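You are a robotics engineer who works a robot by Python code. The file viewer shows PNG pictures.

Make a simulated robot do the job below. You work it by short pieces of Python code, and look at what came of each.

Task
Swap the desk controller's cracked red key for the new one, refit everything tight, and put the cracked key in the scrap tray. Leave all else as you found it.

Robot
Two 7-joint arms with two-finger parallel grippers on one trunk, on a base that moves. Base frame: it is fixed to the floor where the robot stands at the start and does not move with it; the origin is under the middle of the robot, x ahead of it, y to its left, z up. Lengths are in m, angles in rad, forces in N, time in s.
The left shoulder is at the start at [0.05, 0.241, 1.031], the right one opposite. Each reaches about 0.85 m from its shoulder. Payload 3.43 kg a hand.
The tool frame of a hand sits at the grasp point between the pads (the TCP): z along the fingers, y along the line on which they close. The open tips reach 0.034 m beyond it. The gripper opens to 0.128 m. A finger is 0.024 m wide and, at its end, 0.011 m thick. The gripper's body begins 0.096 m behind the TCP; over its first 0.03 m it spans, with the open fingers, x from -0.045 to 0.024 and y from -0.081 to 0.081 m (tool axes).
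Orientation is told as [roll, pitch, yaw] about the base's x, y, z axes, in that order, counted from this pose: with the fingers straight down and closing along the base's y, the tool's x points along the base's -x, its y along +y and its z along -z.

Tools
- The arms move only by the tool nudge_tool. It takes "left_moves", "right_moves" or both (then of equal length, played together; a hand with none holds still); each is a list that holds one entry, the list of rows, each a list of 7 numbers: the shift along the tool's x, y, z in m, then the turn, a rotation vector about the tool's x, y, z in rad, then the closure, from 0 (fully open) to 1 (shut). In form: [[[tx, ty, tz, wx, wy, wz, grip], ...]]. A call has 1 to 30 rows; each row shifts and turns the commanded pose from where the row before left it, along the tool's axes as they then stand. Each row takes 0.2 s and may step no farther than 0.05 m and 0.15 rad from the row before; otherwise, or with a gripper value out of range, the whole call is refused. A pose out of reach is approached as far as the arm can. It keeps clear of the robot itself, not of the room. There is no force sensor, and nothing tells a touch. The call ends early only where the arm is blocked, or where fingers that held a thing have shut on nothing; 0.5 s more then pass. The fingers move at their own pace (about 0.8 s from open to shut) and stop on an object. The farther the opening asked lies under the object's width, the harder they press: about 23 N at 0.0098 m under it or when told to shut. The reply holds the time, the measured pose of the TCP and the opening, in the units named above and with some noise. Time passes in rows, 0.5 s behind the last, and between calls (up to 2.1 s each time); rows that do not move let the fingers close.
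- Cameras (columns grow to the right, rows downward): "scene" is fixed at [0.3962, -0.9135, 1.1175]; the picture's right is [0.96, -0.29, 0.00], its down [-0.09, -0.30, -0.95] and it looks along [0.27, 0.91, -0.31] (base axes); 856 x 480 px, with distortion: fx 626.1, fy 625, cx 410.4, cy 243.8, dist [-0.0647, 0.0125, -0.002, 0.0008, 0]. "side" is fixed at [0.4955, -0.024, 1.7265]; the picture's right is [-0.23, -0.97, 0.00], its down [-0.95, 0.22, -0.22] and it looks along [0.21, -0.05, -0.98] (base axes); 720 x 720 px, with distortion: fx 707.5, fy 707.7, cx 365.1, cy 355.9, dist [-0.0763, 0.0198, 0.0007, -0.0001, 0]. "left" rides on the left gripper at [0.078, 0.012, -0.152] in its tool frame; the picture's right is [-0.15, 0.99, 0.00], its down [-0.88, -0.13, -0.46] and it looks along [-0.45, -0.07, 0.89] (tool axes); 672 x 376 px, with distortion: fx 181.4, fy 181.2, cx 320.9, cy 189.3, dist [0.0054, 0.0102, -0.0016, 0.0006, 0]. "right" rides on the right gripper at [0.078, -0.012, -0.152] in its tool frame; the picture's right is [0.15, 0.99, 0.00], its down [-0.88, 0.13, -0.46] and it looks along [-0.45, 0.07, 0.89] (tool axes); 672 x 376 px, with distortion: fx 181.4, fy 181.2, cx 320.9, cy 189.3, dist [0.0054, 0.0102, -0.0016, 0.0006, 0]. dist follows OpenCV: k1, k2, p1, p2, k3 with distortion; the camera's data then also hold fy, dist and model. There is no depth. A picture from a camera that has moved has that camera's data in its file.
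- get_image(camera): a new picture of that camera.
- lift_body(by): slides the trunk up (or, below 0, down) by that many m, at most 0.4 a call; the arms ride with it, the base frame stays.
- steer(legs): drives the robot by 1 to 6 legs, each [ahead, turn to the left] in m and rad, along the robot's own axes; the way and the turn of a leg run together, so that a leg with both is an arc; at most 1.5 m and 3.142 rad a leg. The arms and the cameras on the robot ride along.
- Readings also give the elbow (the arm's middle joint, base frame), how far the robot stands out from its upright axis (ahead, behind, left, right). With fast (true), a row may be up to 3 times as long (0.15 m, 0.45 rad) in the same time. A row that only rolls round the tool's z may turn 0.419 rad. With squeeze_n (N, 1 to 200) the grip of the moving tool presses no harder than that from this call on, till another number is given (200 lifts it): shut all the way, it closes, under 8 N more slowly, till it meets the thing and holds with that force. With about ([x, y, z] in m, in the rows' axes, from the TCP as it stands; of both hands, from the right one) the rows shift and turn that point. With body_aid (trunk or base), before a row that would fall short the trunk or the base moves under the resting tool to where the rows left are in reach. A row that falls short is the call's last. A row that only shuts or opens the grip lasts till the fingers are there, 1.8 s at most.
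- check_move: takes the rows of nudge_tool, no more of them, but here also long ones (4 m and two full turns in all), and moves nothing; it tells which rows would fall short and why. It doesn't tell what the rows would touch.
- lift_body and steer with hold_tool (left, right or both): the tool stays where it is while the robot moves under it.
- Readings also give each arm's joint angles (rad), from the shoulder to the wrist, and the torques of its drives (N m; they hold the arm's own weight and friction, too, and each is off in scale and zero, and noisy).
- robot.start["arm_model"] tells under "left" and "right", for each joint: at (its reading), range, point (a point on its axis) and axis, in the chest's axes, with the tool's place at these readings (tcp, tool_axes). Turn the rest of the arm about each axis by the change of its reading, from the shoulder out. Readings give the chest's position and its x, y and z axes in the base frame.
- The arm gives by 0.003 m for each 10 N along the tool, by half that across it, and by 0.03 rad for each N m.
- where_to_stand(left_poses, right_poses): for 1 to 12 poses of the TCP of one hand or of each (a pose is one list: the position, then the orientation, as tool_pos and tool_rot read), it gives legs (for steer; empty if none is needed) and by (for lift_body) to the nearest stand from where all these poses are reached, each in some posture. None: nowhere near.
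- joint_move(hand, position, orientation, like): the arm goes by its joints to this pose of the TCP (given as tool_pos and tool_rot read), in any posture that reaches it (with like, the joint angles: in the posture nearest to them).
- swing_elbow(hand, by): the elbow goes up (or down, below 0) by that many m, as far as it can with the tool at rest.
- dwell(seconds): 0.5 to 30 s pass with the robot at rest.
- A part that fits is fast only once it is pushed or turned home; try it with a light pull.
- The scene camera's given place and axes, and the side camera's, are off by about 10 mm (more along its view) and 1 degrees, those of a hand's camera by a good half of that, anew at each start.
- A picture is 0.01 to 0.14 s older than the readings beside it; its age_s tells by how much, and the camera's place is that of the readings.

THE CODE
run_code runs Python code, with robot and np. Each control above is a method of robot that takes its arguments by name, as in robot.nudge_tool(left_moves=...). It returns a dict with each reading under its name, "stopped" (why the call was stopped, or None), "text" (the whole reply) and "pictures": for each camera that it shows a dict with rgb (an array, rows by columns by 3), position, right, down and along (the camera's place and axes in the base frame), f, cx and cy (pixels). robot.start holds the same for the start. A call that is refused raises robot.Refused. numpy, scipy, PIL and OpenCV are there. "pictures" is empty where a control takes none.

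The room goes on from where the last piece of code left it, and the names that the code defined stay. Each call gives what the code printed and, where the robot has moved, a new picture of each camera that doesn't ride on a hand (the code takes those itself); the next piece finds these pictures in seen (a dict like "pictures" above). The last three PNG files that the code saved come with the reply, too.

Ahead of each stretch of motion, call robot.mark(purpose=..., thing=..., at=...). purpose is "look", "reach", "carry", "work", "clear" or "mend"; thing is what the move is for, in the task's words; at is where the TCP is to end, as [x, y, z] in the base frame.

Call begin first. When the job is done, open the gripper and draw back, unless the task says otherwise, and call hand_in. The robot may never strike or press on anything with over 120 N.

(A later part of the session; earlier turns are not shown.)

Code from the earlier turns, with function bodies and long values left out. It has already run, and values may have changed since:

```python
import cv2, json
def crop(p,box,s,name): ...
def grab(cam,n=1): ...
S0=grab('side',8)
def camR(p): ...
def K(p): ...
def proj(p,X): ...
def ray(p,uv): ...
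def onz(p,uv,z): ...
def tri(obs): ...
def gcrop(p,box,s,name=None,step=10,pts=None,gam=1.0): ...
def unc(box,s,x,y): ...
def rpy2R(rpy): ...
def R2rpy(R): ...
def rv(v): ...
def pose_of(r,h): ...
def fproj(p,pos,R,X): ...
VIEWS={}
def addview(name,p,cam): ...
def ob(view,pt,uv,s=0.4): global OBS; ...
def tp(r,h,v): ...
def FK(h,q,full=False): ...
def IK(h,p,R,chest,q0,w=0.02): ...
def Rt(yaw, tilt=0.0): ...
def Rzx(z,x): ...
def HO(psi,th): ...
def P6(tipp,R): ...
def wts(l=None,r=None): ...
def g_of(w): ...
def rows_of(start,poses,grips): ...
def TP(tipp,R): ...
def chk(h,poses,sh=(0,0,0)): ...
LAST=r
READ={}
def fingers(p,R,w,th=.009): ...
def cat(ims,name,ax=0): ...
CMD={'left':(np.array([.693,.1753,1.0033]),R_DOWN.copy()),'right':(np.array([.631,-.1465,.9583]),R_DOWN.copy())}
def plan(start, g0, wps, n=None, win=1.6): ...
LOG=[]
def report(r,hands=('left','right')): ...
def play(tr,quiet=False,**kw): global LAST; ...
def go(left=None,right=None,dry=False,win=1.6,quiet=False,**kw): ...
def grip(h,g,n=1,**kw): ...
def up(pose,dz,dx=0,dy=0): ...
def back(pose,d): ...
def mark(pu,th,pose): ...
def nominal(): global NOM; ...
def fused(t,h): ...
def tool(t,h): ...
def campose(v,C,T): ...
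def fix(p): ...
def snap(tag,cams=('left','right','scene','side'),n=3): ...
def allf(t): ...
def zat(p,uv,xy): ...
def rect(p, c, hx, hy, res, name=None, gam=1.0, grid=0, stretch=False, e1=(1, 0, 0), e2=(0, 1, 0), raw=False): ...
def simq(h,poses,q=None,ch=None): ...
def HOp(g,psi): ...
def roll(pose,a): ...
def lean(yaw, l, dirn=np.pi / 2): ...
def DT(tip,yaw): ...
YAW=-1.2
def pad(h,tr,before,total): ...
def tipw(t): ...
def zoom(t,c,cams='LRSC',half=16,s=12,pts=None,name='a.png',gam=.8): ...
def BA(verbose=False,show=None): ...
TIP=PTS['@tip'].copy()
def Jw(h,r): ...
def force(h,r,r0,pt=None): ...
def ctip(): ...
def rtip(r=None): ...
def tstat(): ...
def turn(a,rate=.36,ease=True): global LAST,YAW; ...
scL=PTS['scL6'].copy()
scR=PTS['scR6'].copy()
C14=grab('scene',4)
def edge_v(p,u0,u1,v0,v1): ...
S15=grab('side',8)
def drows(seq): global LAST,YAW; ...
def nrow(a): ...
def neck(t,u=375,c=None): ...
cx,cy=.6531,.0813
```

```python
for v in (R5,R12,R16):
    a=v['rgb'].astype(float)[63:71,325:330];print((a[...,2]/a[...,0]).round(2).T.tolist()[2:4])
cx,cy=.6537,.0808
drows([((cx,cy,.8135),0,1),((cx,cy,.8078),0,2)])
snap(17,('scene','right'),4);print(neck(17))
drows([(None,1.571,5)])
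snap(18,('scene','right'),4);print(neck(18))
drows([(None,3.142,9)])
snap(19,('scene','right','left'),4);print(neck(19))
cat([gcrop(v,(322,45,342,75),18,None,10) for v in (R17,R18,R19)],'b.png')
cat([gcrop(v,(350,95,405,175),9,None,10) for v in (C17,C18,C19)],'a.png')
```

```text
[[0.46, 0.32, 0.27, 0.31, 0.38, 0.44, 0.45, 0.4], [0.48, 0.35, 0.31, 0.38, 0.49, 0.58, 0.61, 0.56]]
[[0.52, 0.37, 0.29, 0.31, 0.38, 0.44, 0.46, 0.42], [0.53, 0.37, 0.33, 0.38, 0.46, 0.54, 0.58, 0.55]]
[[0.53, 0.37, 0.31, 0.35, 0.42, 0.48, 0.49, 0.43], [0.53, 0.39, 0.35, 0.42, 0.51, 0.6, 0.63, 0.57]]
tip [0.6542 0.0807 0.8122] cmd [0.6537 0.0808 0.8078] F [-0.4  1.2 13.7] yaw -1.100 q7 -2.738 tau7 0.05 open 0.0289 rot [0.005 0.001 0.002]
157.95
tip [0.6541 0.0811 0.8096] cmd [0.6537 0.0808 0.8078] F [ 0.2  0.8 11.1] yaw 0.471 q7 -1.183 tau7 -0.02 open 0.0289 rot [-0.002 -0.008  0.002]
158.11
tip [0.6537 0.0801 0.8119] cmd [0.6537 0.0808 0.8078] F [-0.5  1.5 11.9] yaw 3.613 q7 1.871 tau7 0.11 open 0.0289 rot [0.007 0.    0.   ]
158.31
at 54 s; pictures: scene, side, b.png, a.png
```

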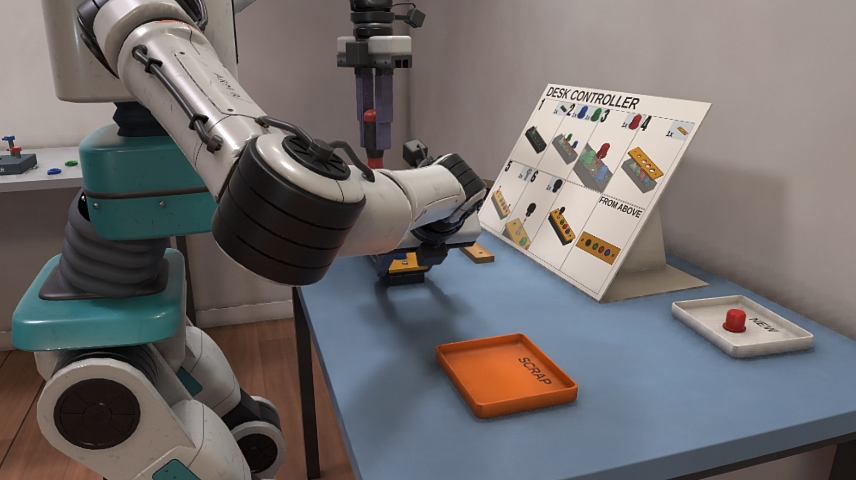

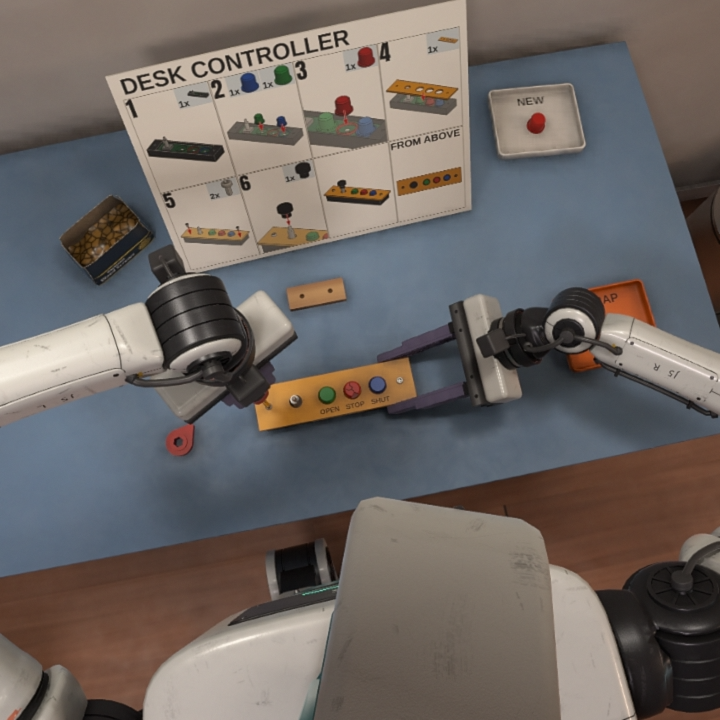

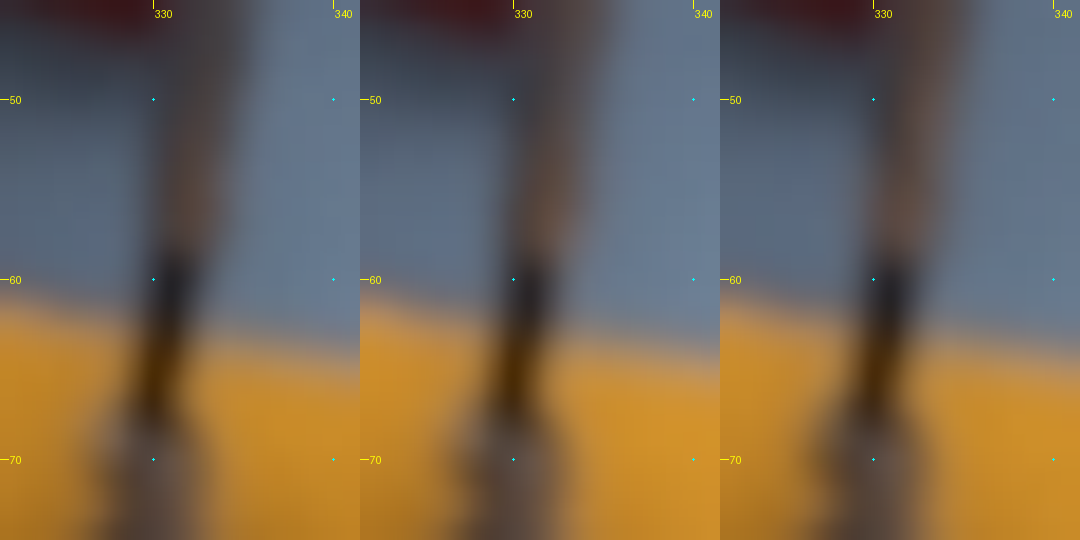

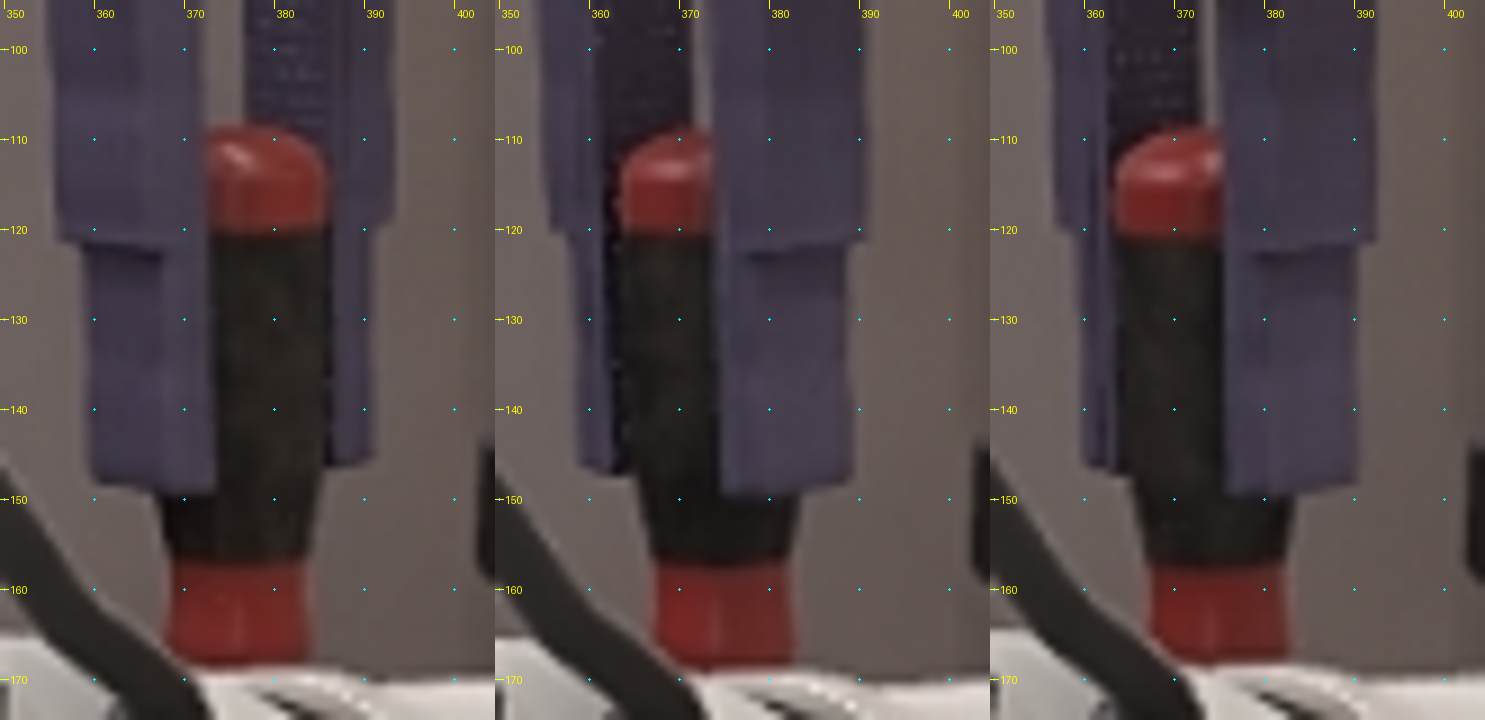

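```python
for v in (R12,R13,R14,R15,R16,R17,R18,R19):
    a=v['rgb'].astype(float)[63:72,326:328].mean(1);print(v['name'],(a[:,2]/a[:,0]).round(2), (lambda a:(a[:,2]/a[:,0]).round(2))(v['rgb'].astype(float)[59:65,316:322].mean(1)))
for v in (C14,C15,C17,C18,C19):
    a=v['rgb'].astype(float)[154:163,372:379].mean(1);print(v['name'],a[:,0].round(),v['rgb'].astype(float)[106:112,372:374].mean(1)[:,0].round(),v['rgb'].astype(float)[166:172,374:378].mean(1)[:,1].round())
cat([gcrop(v,(322,60,338,76),24,None,10) for v in (R13,R15,R17,R19)],'b.png')
cat([gcrop(v,(290,135,340,225),10,None,10) for v in (L12,L15,L19)],'a.png')
```

```text
R12 [0.5  0.35 0.27 0.28 0.33 0.38 0.39 0.36 0.33] [1.12 0.83 0.57 0.39 0.27 0.21]
R13 [0.5  0.35 0.27 0.28 0.32 0.36 0.38 0.36 0.33] [1.13 0.84 0.58 0.39 0.27 0.21]
R14 [0.51 0.35 0.28 0.28 0.32 0.36 0.39 0.36 0.33] [1.14 0.85 0.58 0.39 0.27 0.21]
R15 [0.53 0.36 0.28 0.3  0.36 0.41 0.42 0.37 0.33] [1.17 0.9  0.62 0.42 0.28 0.21]
R16 [0.51 0.35 0.29 0.31 0.37 0.41 0.42 0.37 0.32] [1.15 0.86 0.59 0.4  0.27 0.21]
R17 [0.51 0.35 0.29 0.3  0.35 0.4  0.41 0.37 0.32] [1.15 0.86 0.59 0.4  0.27 0.21]
R18 [0.52 0.36 0.29 0.31 0.36 0.4  0.4  0.36 0.33] [1.15 0.86 0.59 0.4  0.28 0.22]
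R19 [0.51 0.36 0.31 0.32 0.34 0.36 0.36 0.32 0.31] [1.14 0.86 0.6  0.4  0.28 0.22]
C14 [ 26.  27.  29.  35.  65.  90.  97. 101. 103.] [ 56.  50.  54.  68.  96. 103.] [ 44.  42.  35.  92. 176. 178.]
C15 [ 32.  35.  36.  42.  63.  89.  98. 103. 108.] [105. 106. 109. 118.  94. 100.] [ 44.  40.  33. 100. 192. 188.]
C17 [ 29.  31.  36.  52.  82.  97. 102. 107. 110.] [91. 93. 96. 90. 88. 96.] [ 44.  40.  32. 104. 198. 188.]
C18 [ 26.  27.  29.  40.  73.  92.  98. 101. 104.] [ 98. 100. 104. 102.  96. 105.] [ 44.  41.  35.  91. 177. 182.]
C19 [ 32.  32.  33.  39.  65.  88.  95. 100. 101.] [ 50.  50.  58.  94. 114. 122.] [ 42.  36.  62. 160. 184. 188.]
at 54 s; pictures: b.png, a.png
```

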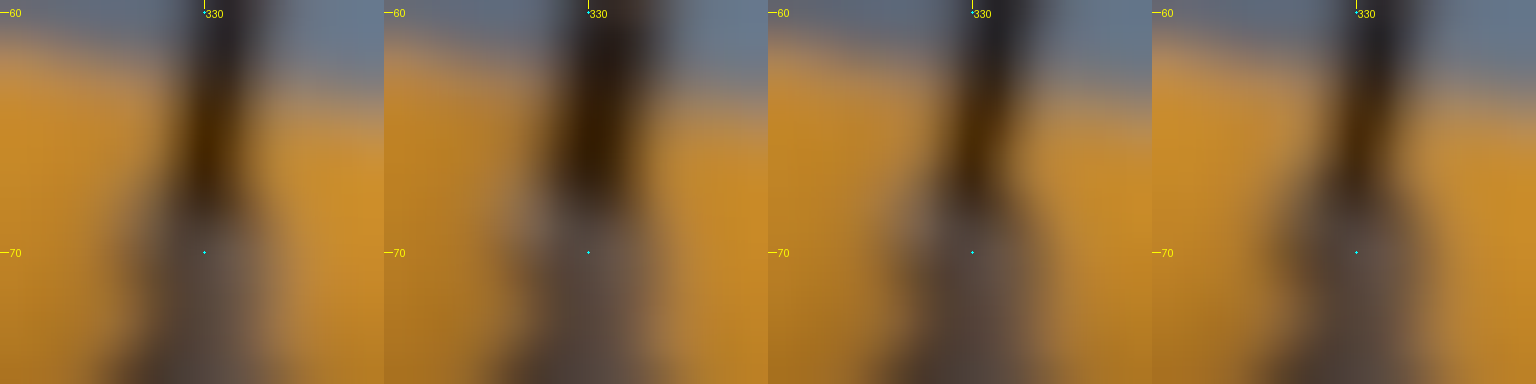

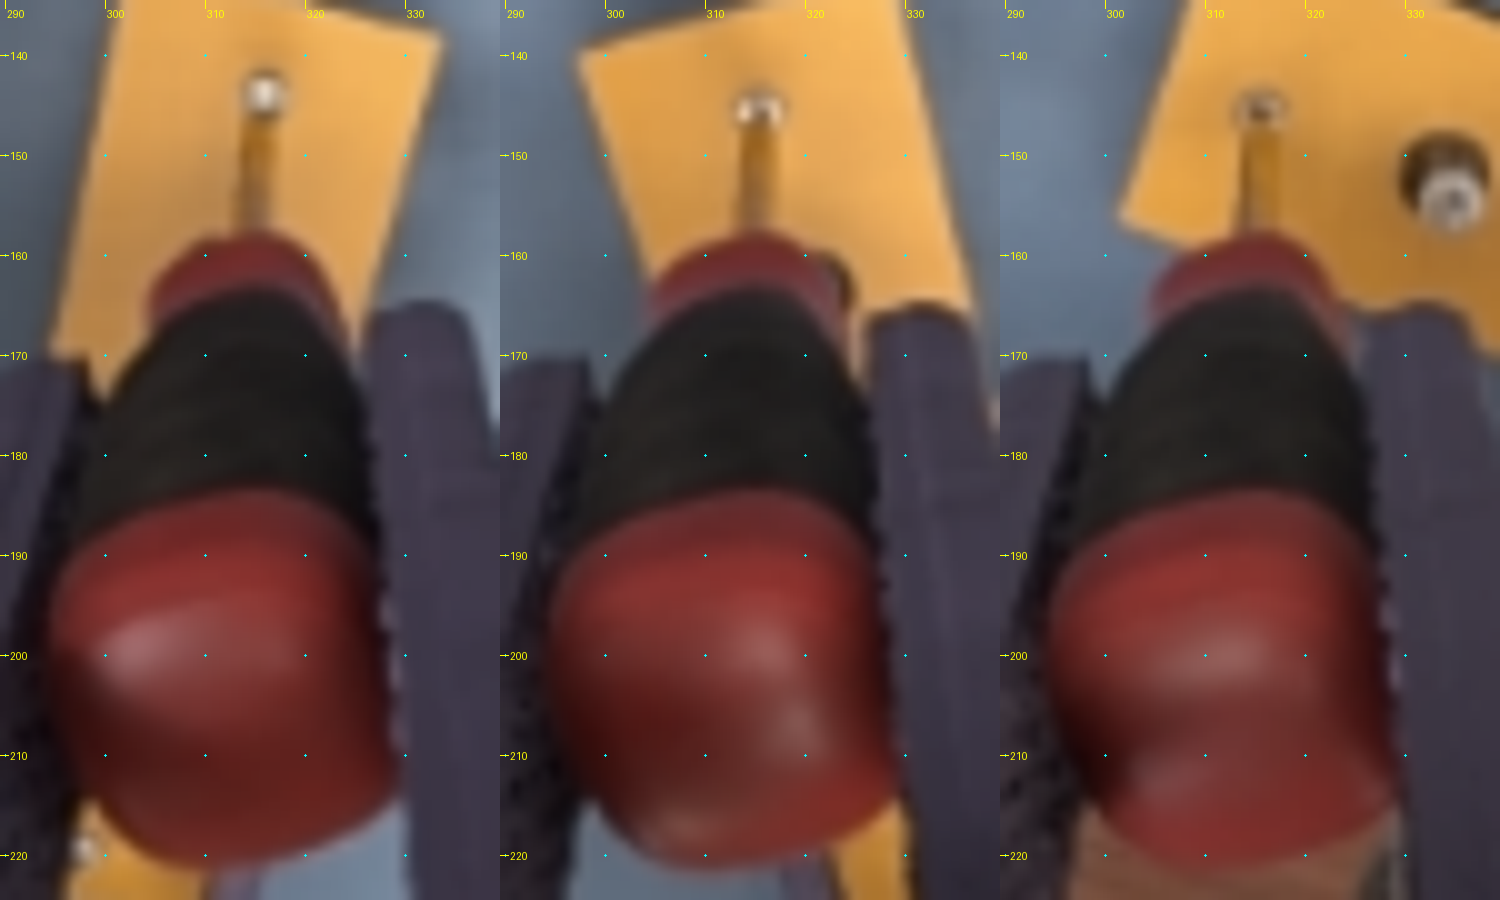

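```python
def cross(s,v0,lev):
    i=np.where((s[:-1]-lev)*(s[1:]-lev)<=0)[0][0];return round(v0+i+(lev-s[i])/(s[i+1]-s[i]),2)
def neck(t):
    v=VIEWS['C'+str(t)];p,R=tool(t,'left');u,c=proj(fix(v),p+R@np.array([0,0,.051]))[0].round().astype(int)
    s=v['rgb'].astype(float)[c-4:c+6,u-3:u+4,0].mean(1);return cross(s,c-4,(s[:2].mean()+s[-3:-1].mean())/2)
print([neck(t) for t in(12,14,15,16,17,18,19)])
drows([((cx,cy,.8175),0,2),(None,-4.713,nrow(4.713)),((cx,cy,.8135),0,1),((cx,cy,.8085),0,2)])
snap(20,('scene','right'),4);print(neck(20))
drows([(None,4.713,nrow(4.713)+1)])
snap(21,('scene','right','left'),4);print(neck(21),LAST['chest position'])
cat([gcrop(v,(322,50,338,76),24,None,10) for v in (R17,R19,R20,R21)],'b.png')
```

```text
[np.float64(153.88), np.float64(157.97), np.float64(158.21), np.float64(154.41), np.float64(157.52), np.float64(157.81), np.float64(158.05)]
tip [0.6551 0.0812 0.8123] cmd [0.6537 0.0808 0.8085] F [-0.4  0.6 11.7] yaw -1.100 q7 -2.738 tau7 -0.01 open 0.0289 rot [ 0.003 -0.004  0.001]
157.71
tip [0.6557 0.0811 0.8115] cmd [0.6537 0.0808 0.8085] F [-0.2  1.  10.8] yaw 3.613 q7 1.883 tau7 0.1 open 0.0289 rot [-0.    -0.001 -0.001]
157.59 [0.2893, 0.0002, 1.142]
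at 61 s; pictures: scene, side, b.png
```

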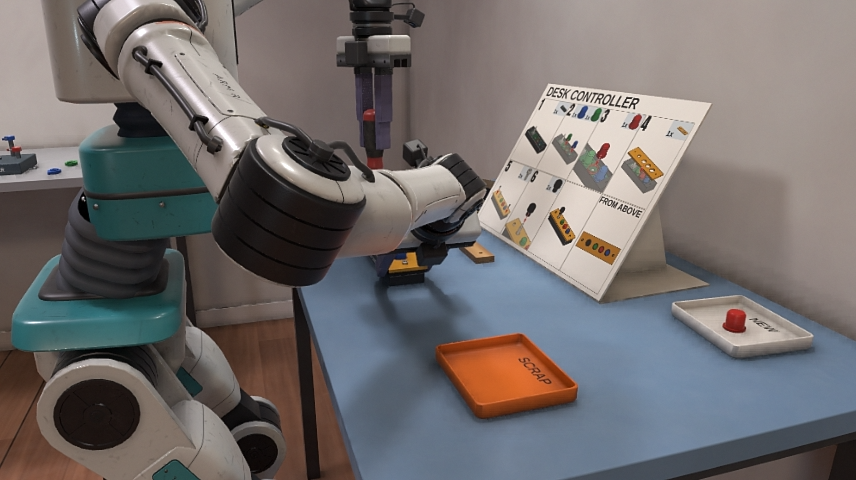

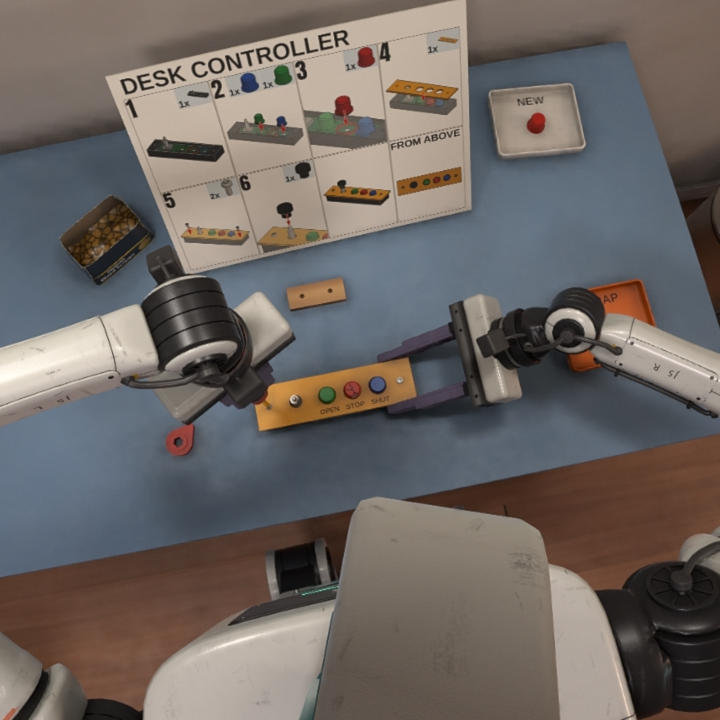

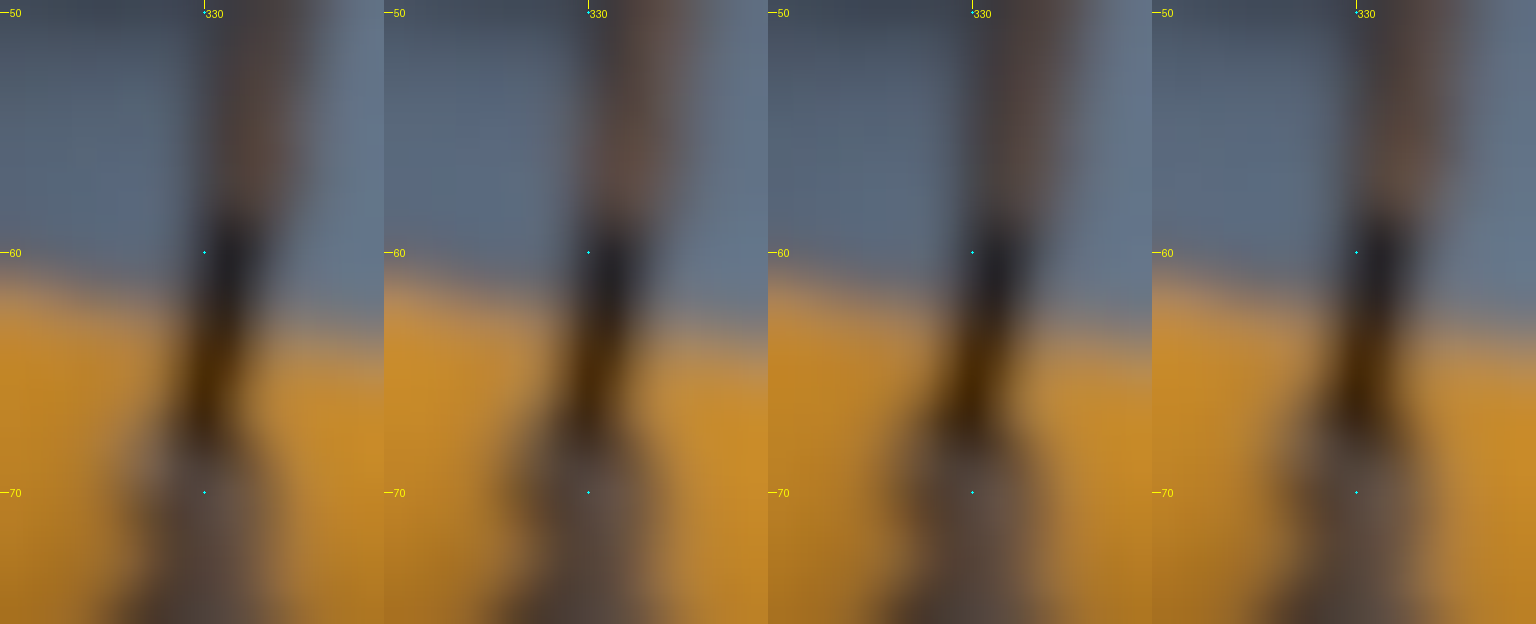

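```python
ST=4.7124;TAG=21
def stroke(zs,sgn=1,push=.0035,pitch=.0007,lift=.0048):
    # zs: height of the seated tip now
    drows([((cx,cy,zs+lift),0,2),(None,-sgn*ST,nrow(ST)),((cx,cy,zs+.0015),0,1),((cx,cy,zs-push+sgn*pitch*.37),0,2),(None,sgn*ST,nrow(ST)-1+0)]) if False else None
    drows([((cx,cy,zs+lift),0,1),(None,0,1),(None,-sgn*ST,13),((cx,cy,zs+.0012),0,1),((cx,cy,zs-push+sgn*pitch*.37),0,1),(None,sgn*ST,13)])
def zneck(t): return .8188-(neck(t)-153.88)*.00162
hist=[neck(21)];zs=zneck(21);print(zs)
for i in range(3):
    stroke(zs);TAG+=1;snap(TAG,('scene','right'),4);hist.append(neck(TAG));zs=zneck(TAG);print(TAG,hist[-1],round(zs,4))
    if hist[-2]-hist[-1]<.08 or hist[-2]-hist[-1]>.8: break
cat([gcrop(VIEWS['R%d'%t],(322,50,338,76),24,None,10) for t in range(21,TAG+1)],'b.png')
```

```text
0.8127898
tip [0.6557 0.0809 0.8128] cmd [0.6537 0.0808 0.8095] F [-0.3  1.3 11.3] yaw 3.613 q7 1.904 tau7 0.11 open 0.0289 rot [ 0.008 -0.006 -0.002]
22 157.46 0.813
tip [0.6554 0.0805 0.8134] cmd [0.6537 0.0808 0.8098] F [-0.2  1.5 13. ] yaw 3.613 q7 1.908 tau7 0.12 open 0.0289 rot [ 0.005 -0.005 -0.008]
23 157.05 0.8137
tip [0.6535 0.0815 0.8143] cmd [0.6537 0.0808 0.8104] F [ 0.2  1.1 10.8] yaw 3.613 q7 1.929 tau7 0.05 open 0.0289 rot [ 0.003 -0.008 -0.005]
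24 156.9 0.8139
at 80 s; pictures: scene, side, b.png
```

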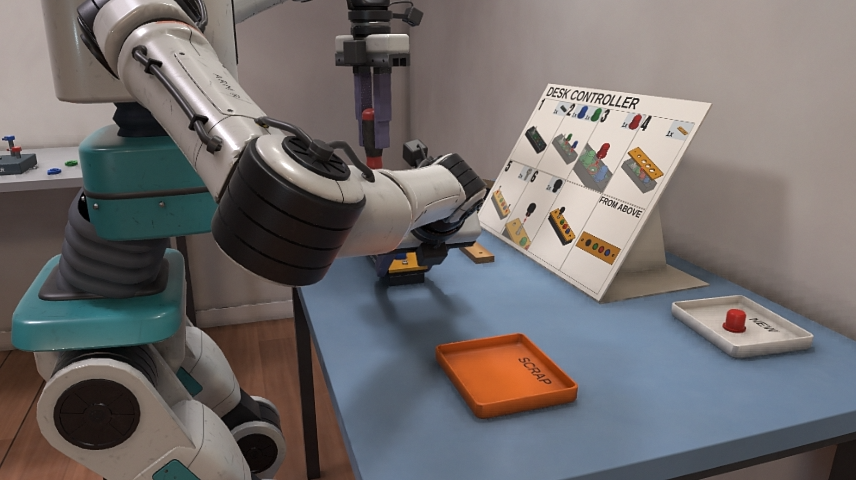

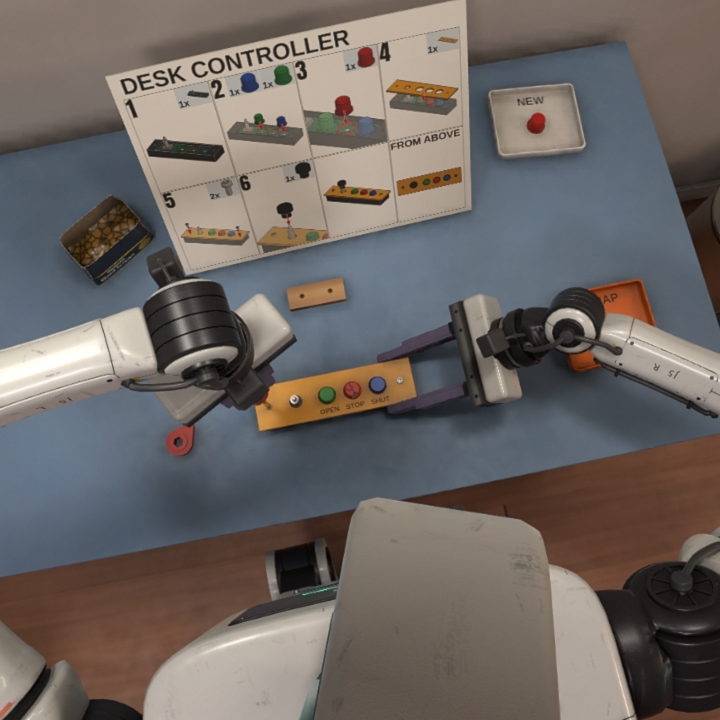

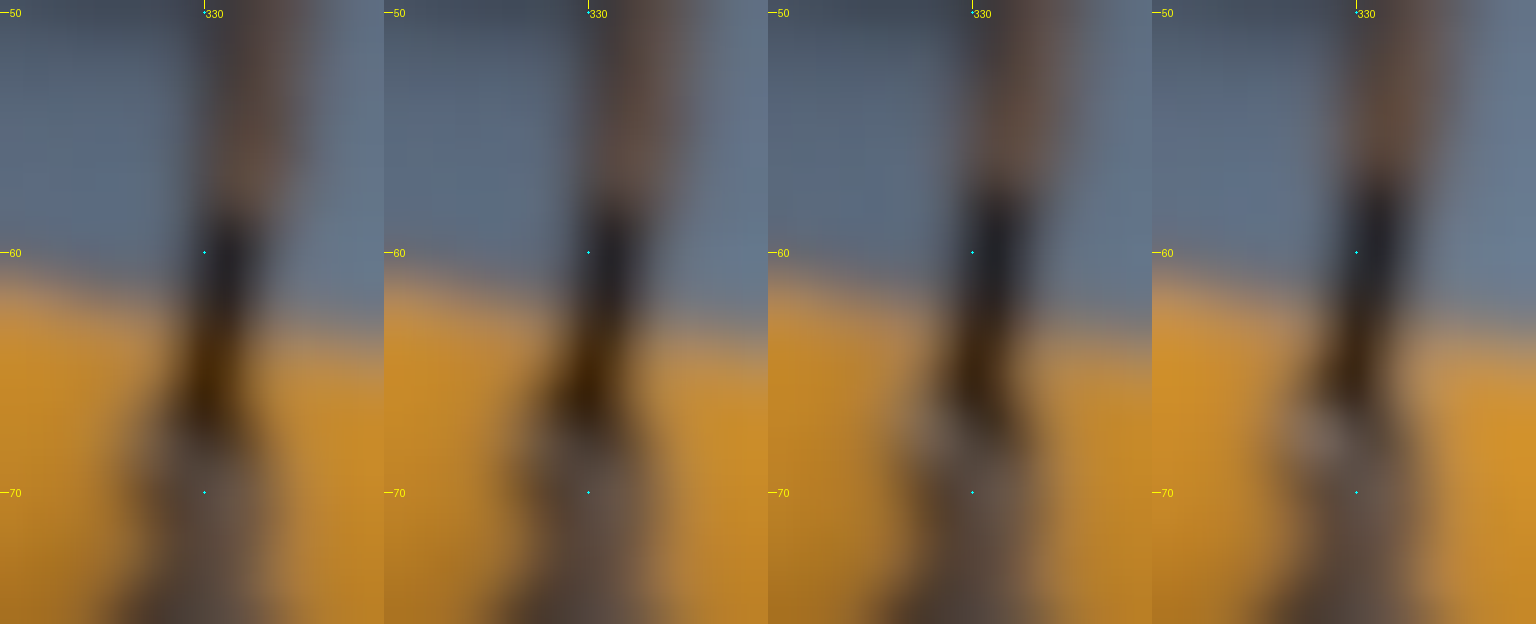

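```python
def rb(t):
    # height of the bit's black/steel border seen by the right camera (mm, relative)
    v=VIEWS['R'+str(t)];f=RREF
    a,xs,ys=rect(dict(f,rgb=v['rgb']),(SC[0],SC[1],.829),.009,.0005,.00025,e1=(0,0,1),e2=(1,0,0),raw=True)
    s=a[...,0].mean(1);k=np.argmin(np.diff(cv2.GaussianBlur(s[:,None],(1,0),0,sigmaY=3).ravel())[:60])
    lo=s[k+4:k+12].min();hi=s[max(k-12,0):k-4].max();seg=s[max(k-6,0):k+8]
    return round(1000*(xs[0]-cross(seg,max(k-6,0),(lo+hi)/2)*.00025),2)
RREF=fix(R12);SC=scL
print([(t,float(rb(t))) for t in (13,14,15,17,18,19,20,21,22,23,24)],LAST['left_joint angles'])
hr=[rb(24)]
for i in range(3):
    stroke(zs);TAG+=1;snap(TAG,('scene','right'),4);hist.append(neck(TAG));hr.append(rb(TAG));zs=zneck(TAG);print(TAG,hist[-1],round(zs,4),hr[-1])
    d=((hist[-2]-hist[-1])*1.62+hr[-1]-hr[-2])/2
    if d<.22 or d>1: break
cat([gcrop(VIEWS['R%d'%t],(322,50,338,76),24,None,10) for t in range(24,TAG+1)],'b.png')
```

```text
[(13, -2.7), (14, -3.62), (15, -3.27), (17, -2.37), (18, -2.87), (19, -2.8), (20, -2.71), (21, -2.38), (22, -1.93), (23, -1.21), (24, -0.74)] [1.97, 0.504, -1.717, 2.007, -1.239, 1.475, 1.929]
tip [0.6556 0.0812 0.8142] cmd [0.6537 0.0808 0.8107] F [-0.1  0.2  9.7] yaw 3.613 q7 1.92 tau7 0.13 open 0.0289 rot [-0.005 -0.004 -0.009]
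25 156.52 0.8145 -0.45
tip [0.6541 0.0811 0.8133] cmd [0.6537 0.0808 0.8113] F [-0.3  0.6  5.9] yaw 3.613 q7 1.944 tau7 0.06 open 0.0289 rot [-0.001 -0.003  0.002]
26 156.79 0.8141 -1.06
at 93 s; pictures: scene, side, b.png
```

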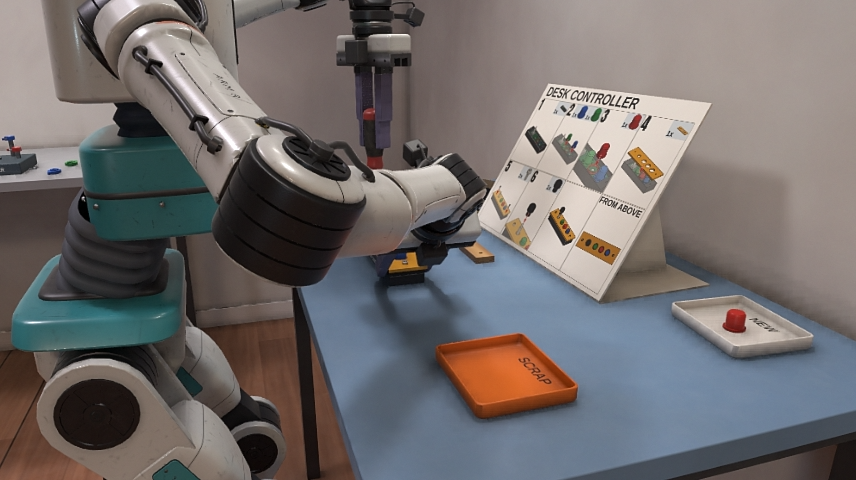

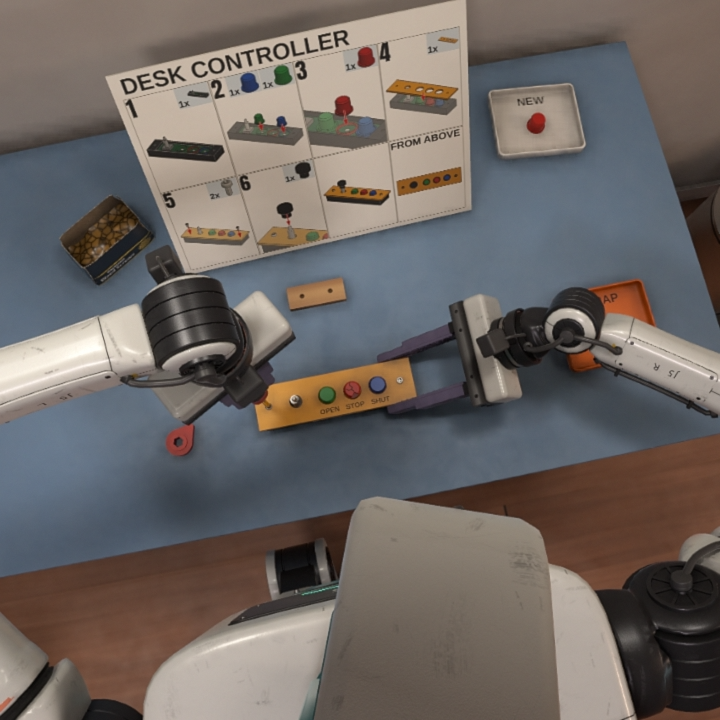

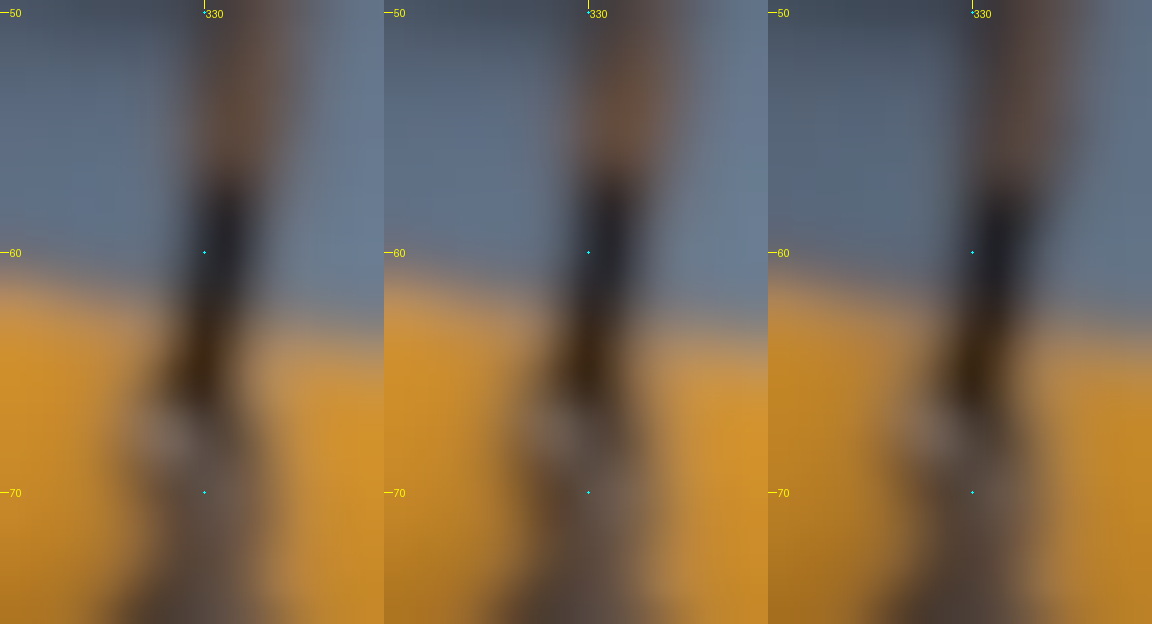

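```python
mark('carry','left screw',DT((cx,cy,.831),YAW))
drows([((cx,cy,.819),0,3),((cx,cy,.831),0,3)]);FREE=LAST
TAG+=1;snap(TAG,n=6);print(TAG,tipw(TAG))
zoom(TAG,scL+[0,0,.008],'LRS',18,14,None)
```

```text
tip [0.6522 0.0799 0.8319] cmd [0.6537 0.0808 0.831 ] F [-0.1  0.1 -0.2] yaw 3.613 q7 1.934 tau7 0.02 open 0.0289 rot [-0.004  0.001  0.002]
27 [0.6532 0.0805 0.8318]
at 95 s; pictures: scene, side, a.png
```

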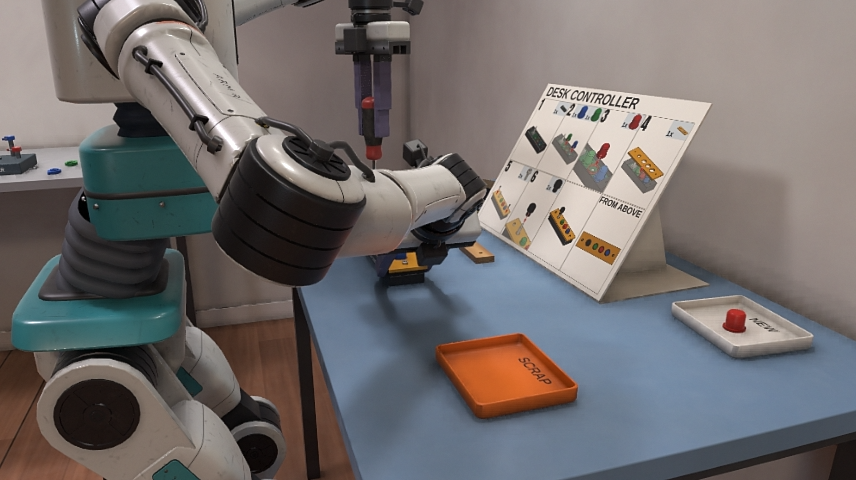

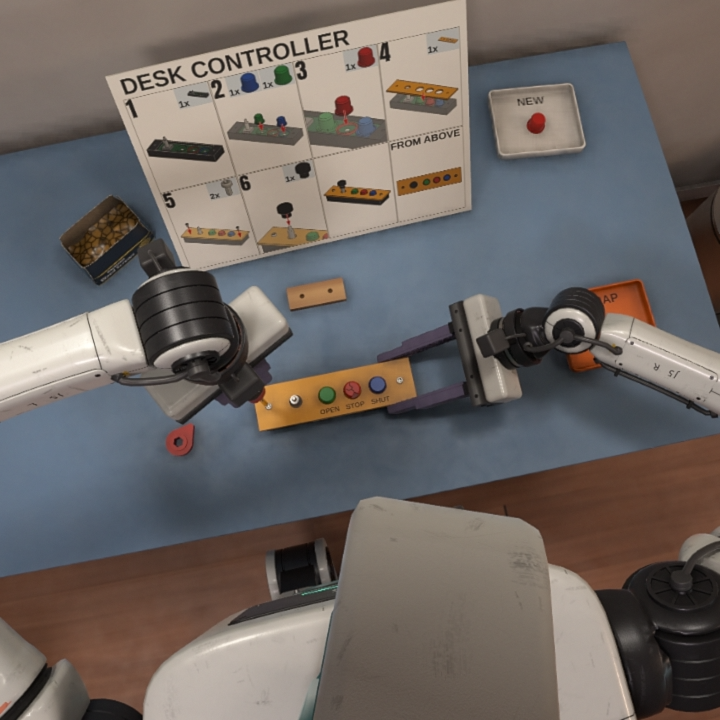

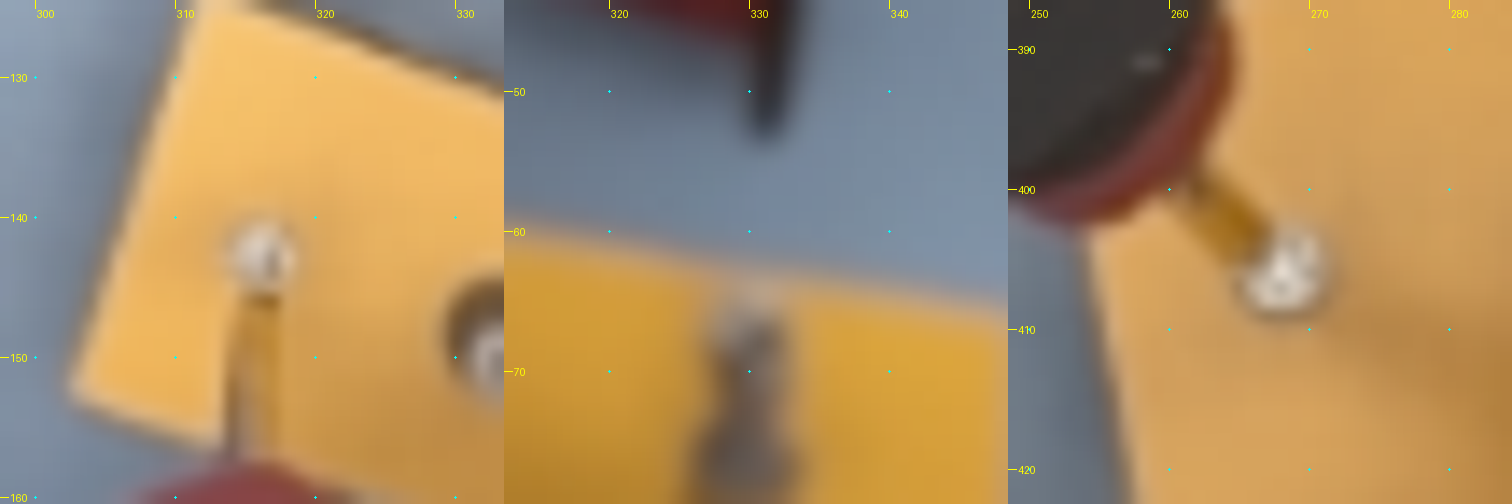

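```python
cxL,cyL=cx,cy
cx,cy=scR[0]-.0008,scR[1]+.0003
def dpath(pts,yaw1,v=.03):
    # tip path through pts with the yaw spread over it
    P_=np.array([ctip()]+[np.array(p,float) for p in pts]);s=np.r_[0,np.cumsum(np.linalg.norm(np.diff(P_,axis=0),axis=1))]
    out=[]
    for i in range(1,len(P_)):
        y0=YAW+(yaw1-YAW)*s[i-1]/s[-1];y1=YAW+(yaw1-YAW)*s[i]/s[-1];k=int(abs(y1-y0)//1.5)+1
        for j in range(1,k+1): out.append((DT(P_[i-1]+(P_[i]-P_[i-1])*j/k,y0+(y1-y0)*j/k),None,v,.147))
    return out
Lw=dpath([(.654,.072,.852),(.651,-.075,.845),(cx,cy,.828),(cx,cy,.8195)],-.4)
go(Lw,dry=True)
print(chk('left',[DT((.654,.072,.852),3.6),DT((cx,cy,.83),2)]+[DT((cx,cy,.808),y) for y in(1,0,-1.1,0,1,1.5,2,2.5,3,3.6)]))
mark('carry','screwdriver to the right screw',Lw[-1][0])
go(Lw);YAW=-.4;FREE=LAST
TAG+=1;snap(TAG,n=6);print(TAG,tipw(TAG),scR)
zoom(TAG,scR+[0,0,.003],'LRSC',14,14,[scR,tipw(TAG)])
```

```text
29 rows: every row is in reach
every row is in reach
t 101.1 stopped: None chest z 1.1422
  left [ 0.6512 -0.0956  0.9961] err mm [ 1.5 -1.  -0.5] rot [0.002 0.001 0.003] open 0.0289 
     q [1.714, -0.068, -1.433, 1.524, -1.433, 1.707, -1.927] tau [18.35, 0.49, 7.96, -0.48, -0.02, -0.01, 0.06]
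28 [ 0.6495 -0.0966  0.8191] [ 0.6494 -0.0955  0.814 ]
at 101 s; pictures: scene, side, a.png
```

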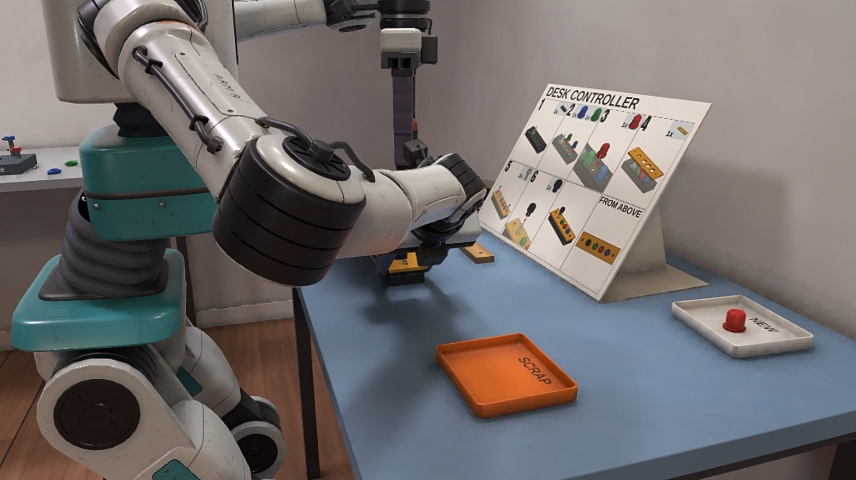

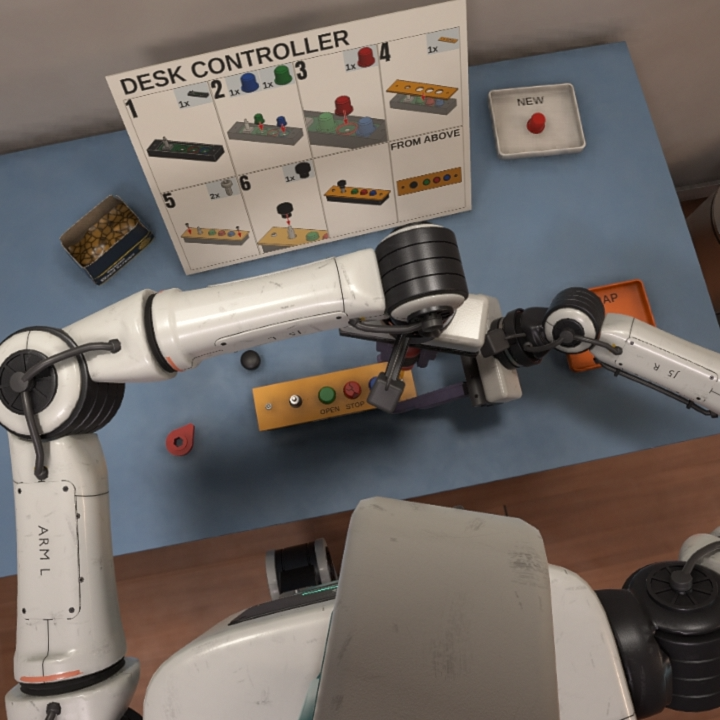

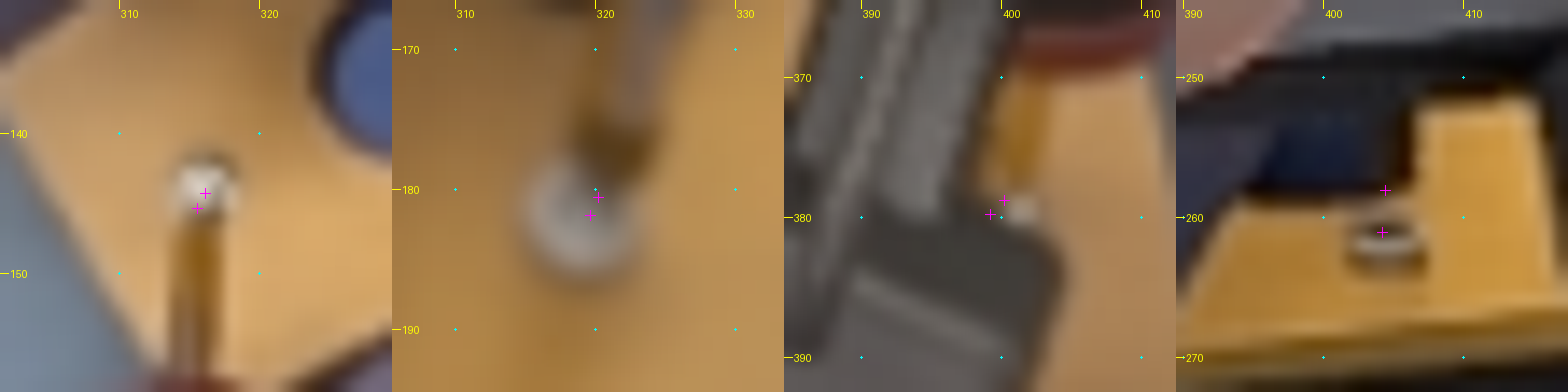

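```python
cx-=.0007;cy+=.0009
mark('work','right screw',DT((cx,cy,.8085),YAW))
drows([((cx,cy,.816),0,1),((cx,cy,.8135),0,1),((cx,cy,.8082),0,2)])
TAG+=1;snap(TAG,('left','right','scene'),4);print(TAG,tipw(TAG))
im1=zoom(TAG,scR+[0,0,.003],'LRC',14,14,None,None)
if tipw(TAG)[2]<.8132 and np.linalg.norm((tipw(TAG)-scR)[:2])<.0018:
    drows([(None,3.613-YAW,13)])
    TAG+=1;snap(TAG,('left','right','scene'),4);print(TAG,tipw(TAG))
cat([im1,zoom(TAG,scR+[0,0,.003],'LRC',14,14,None,None)],'a.png',1)
gcrop(VIEWS['C%d'%TAG],(360,20,450,180),6,'b.png')
```

```text
tip [ 0.6505 -0.0959  0.8124] cmd [ 0.6479 -0.0943  0.8082] F [0.1 0.2 8.8] yaw -0.400 q7 -1.918 tau7 -0.03 open 0.0289 rot [ 0.001 -0.     0.005]
29 [ 0.6503 -0.0959  0.8118]
tip [ 0.6491 -0.0955  0.8106] cmd [ 0.6479 -0.0943  0.8082] F [-0.1  0.5  7.3] yaw 3.613 q7 2.04 tau7 0.05 open 0.0289 rot [-0.003 -0.004 -0.002]
30 [ 0.649  -0.0951  0.8109]
at 105 s; pictures: scene, side, a.png, b.png
```

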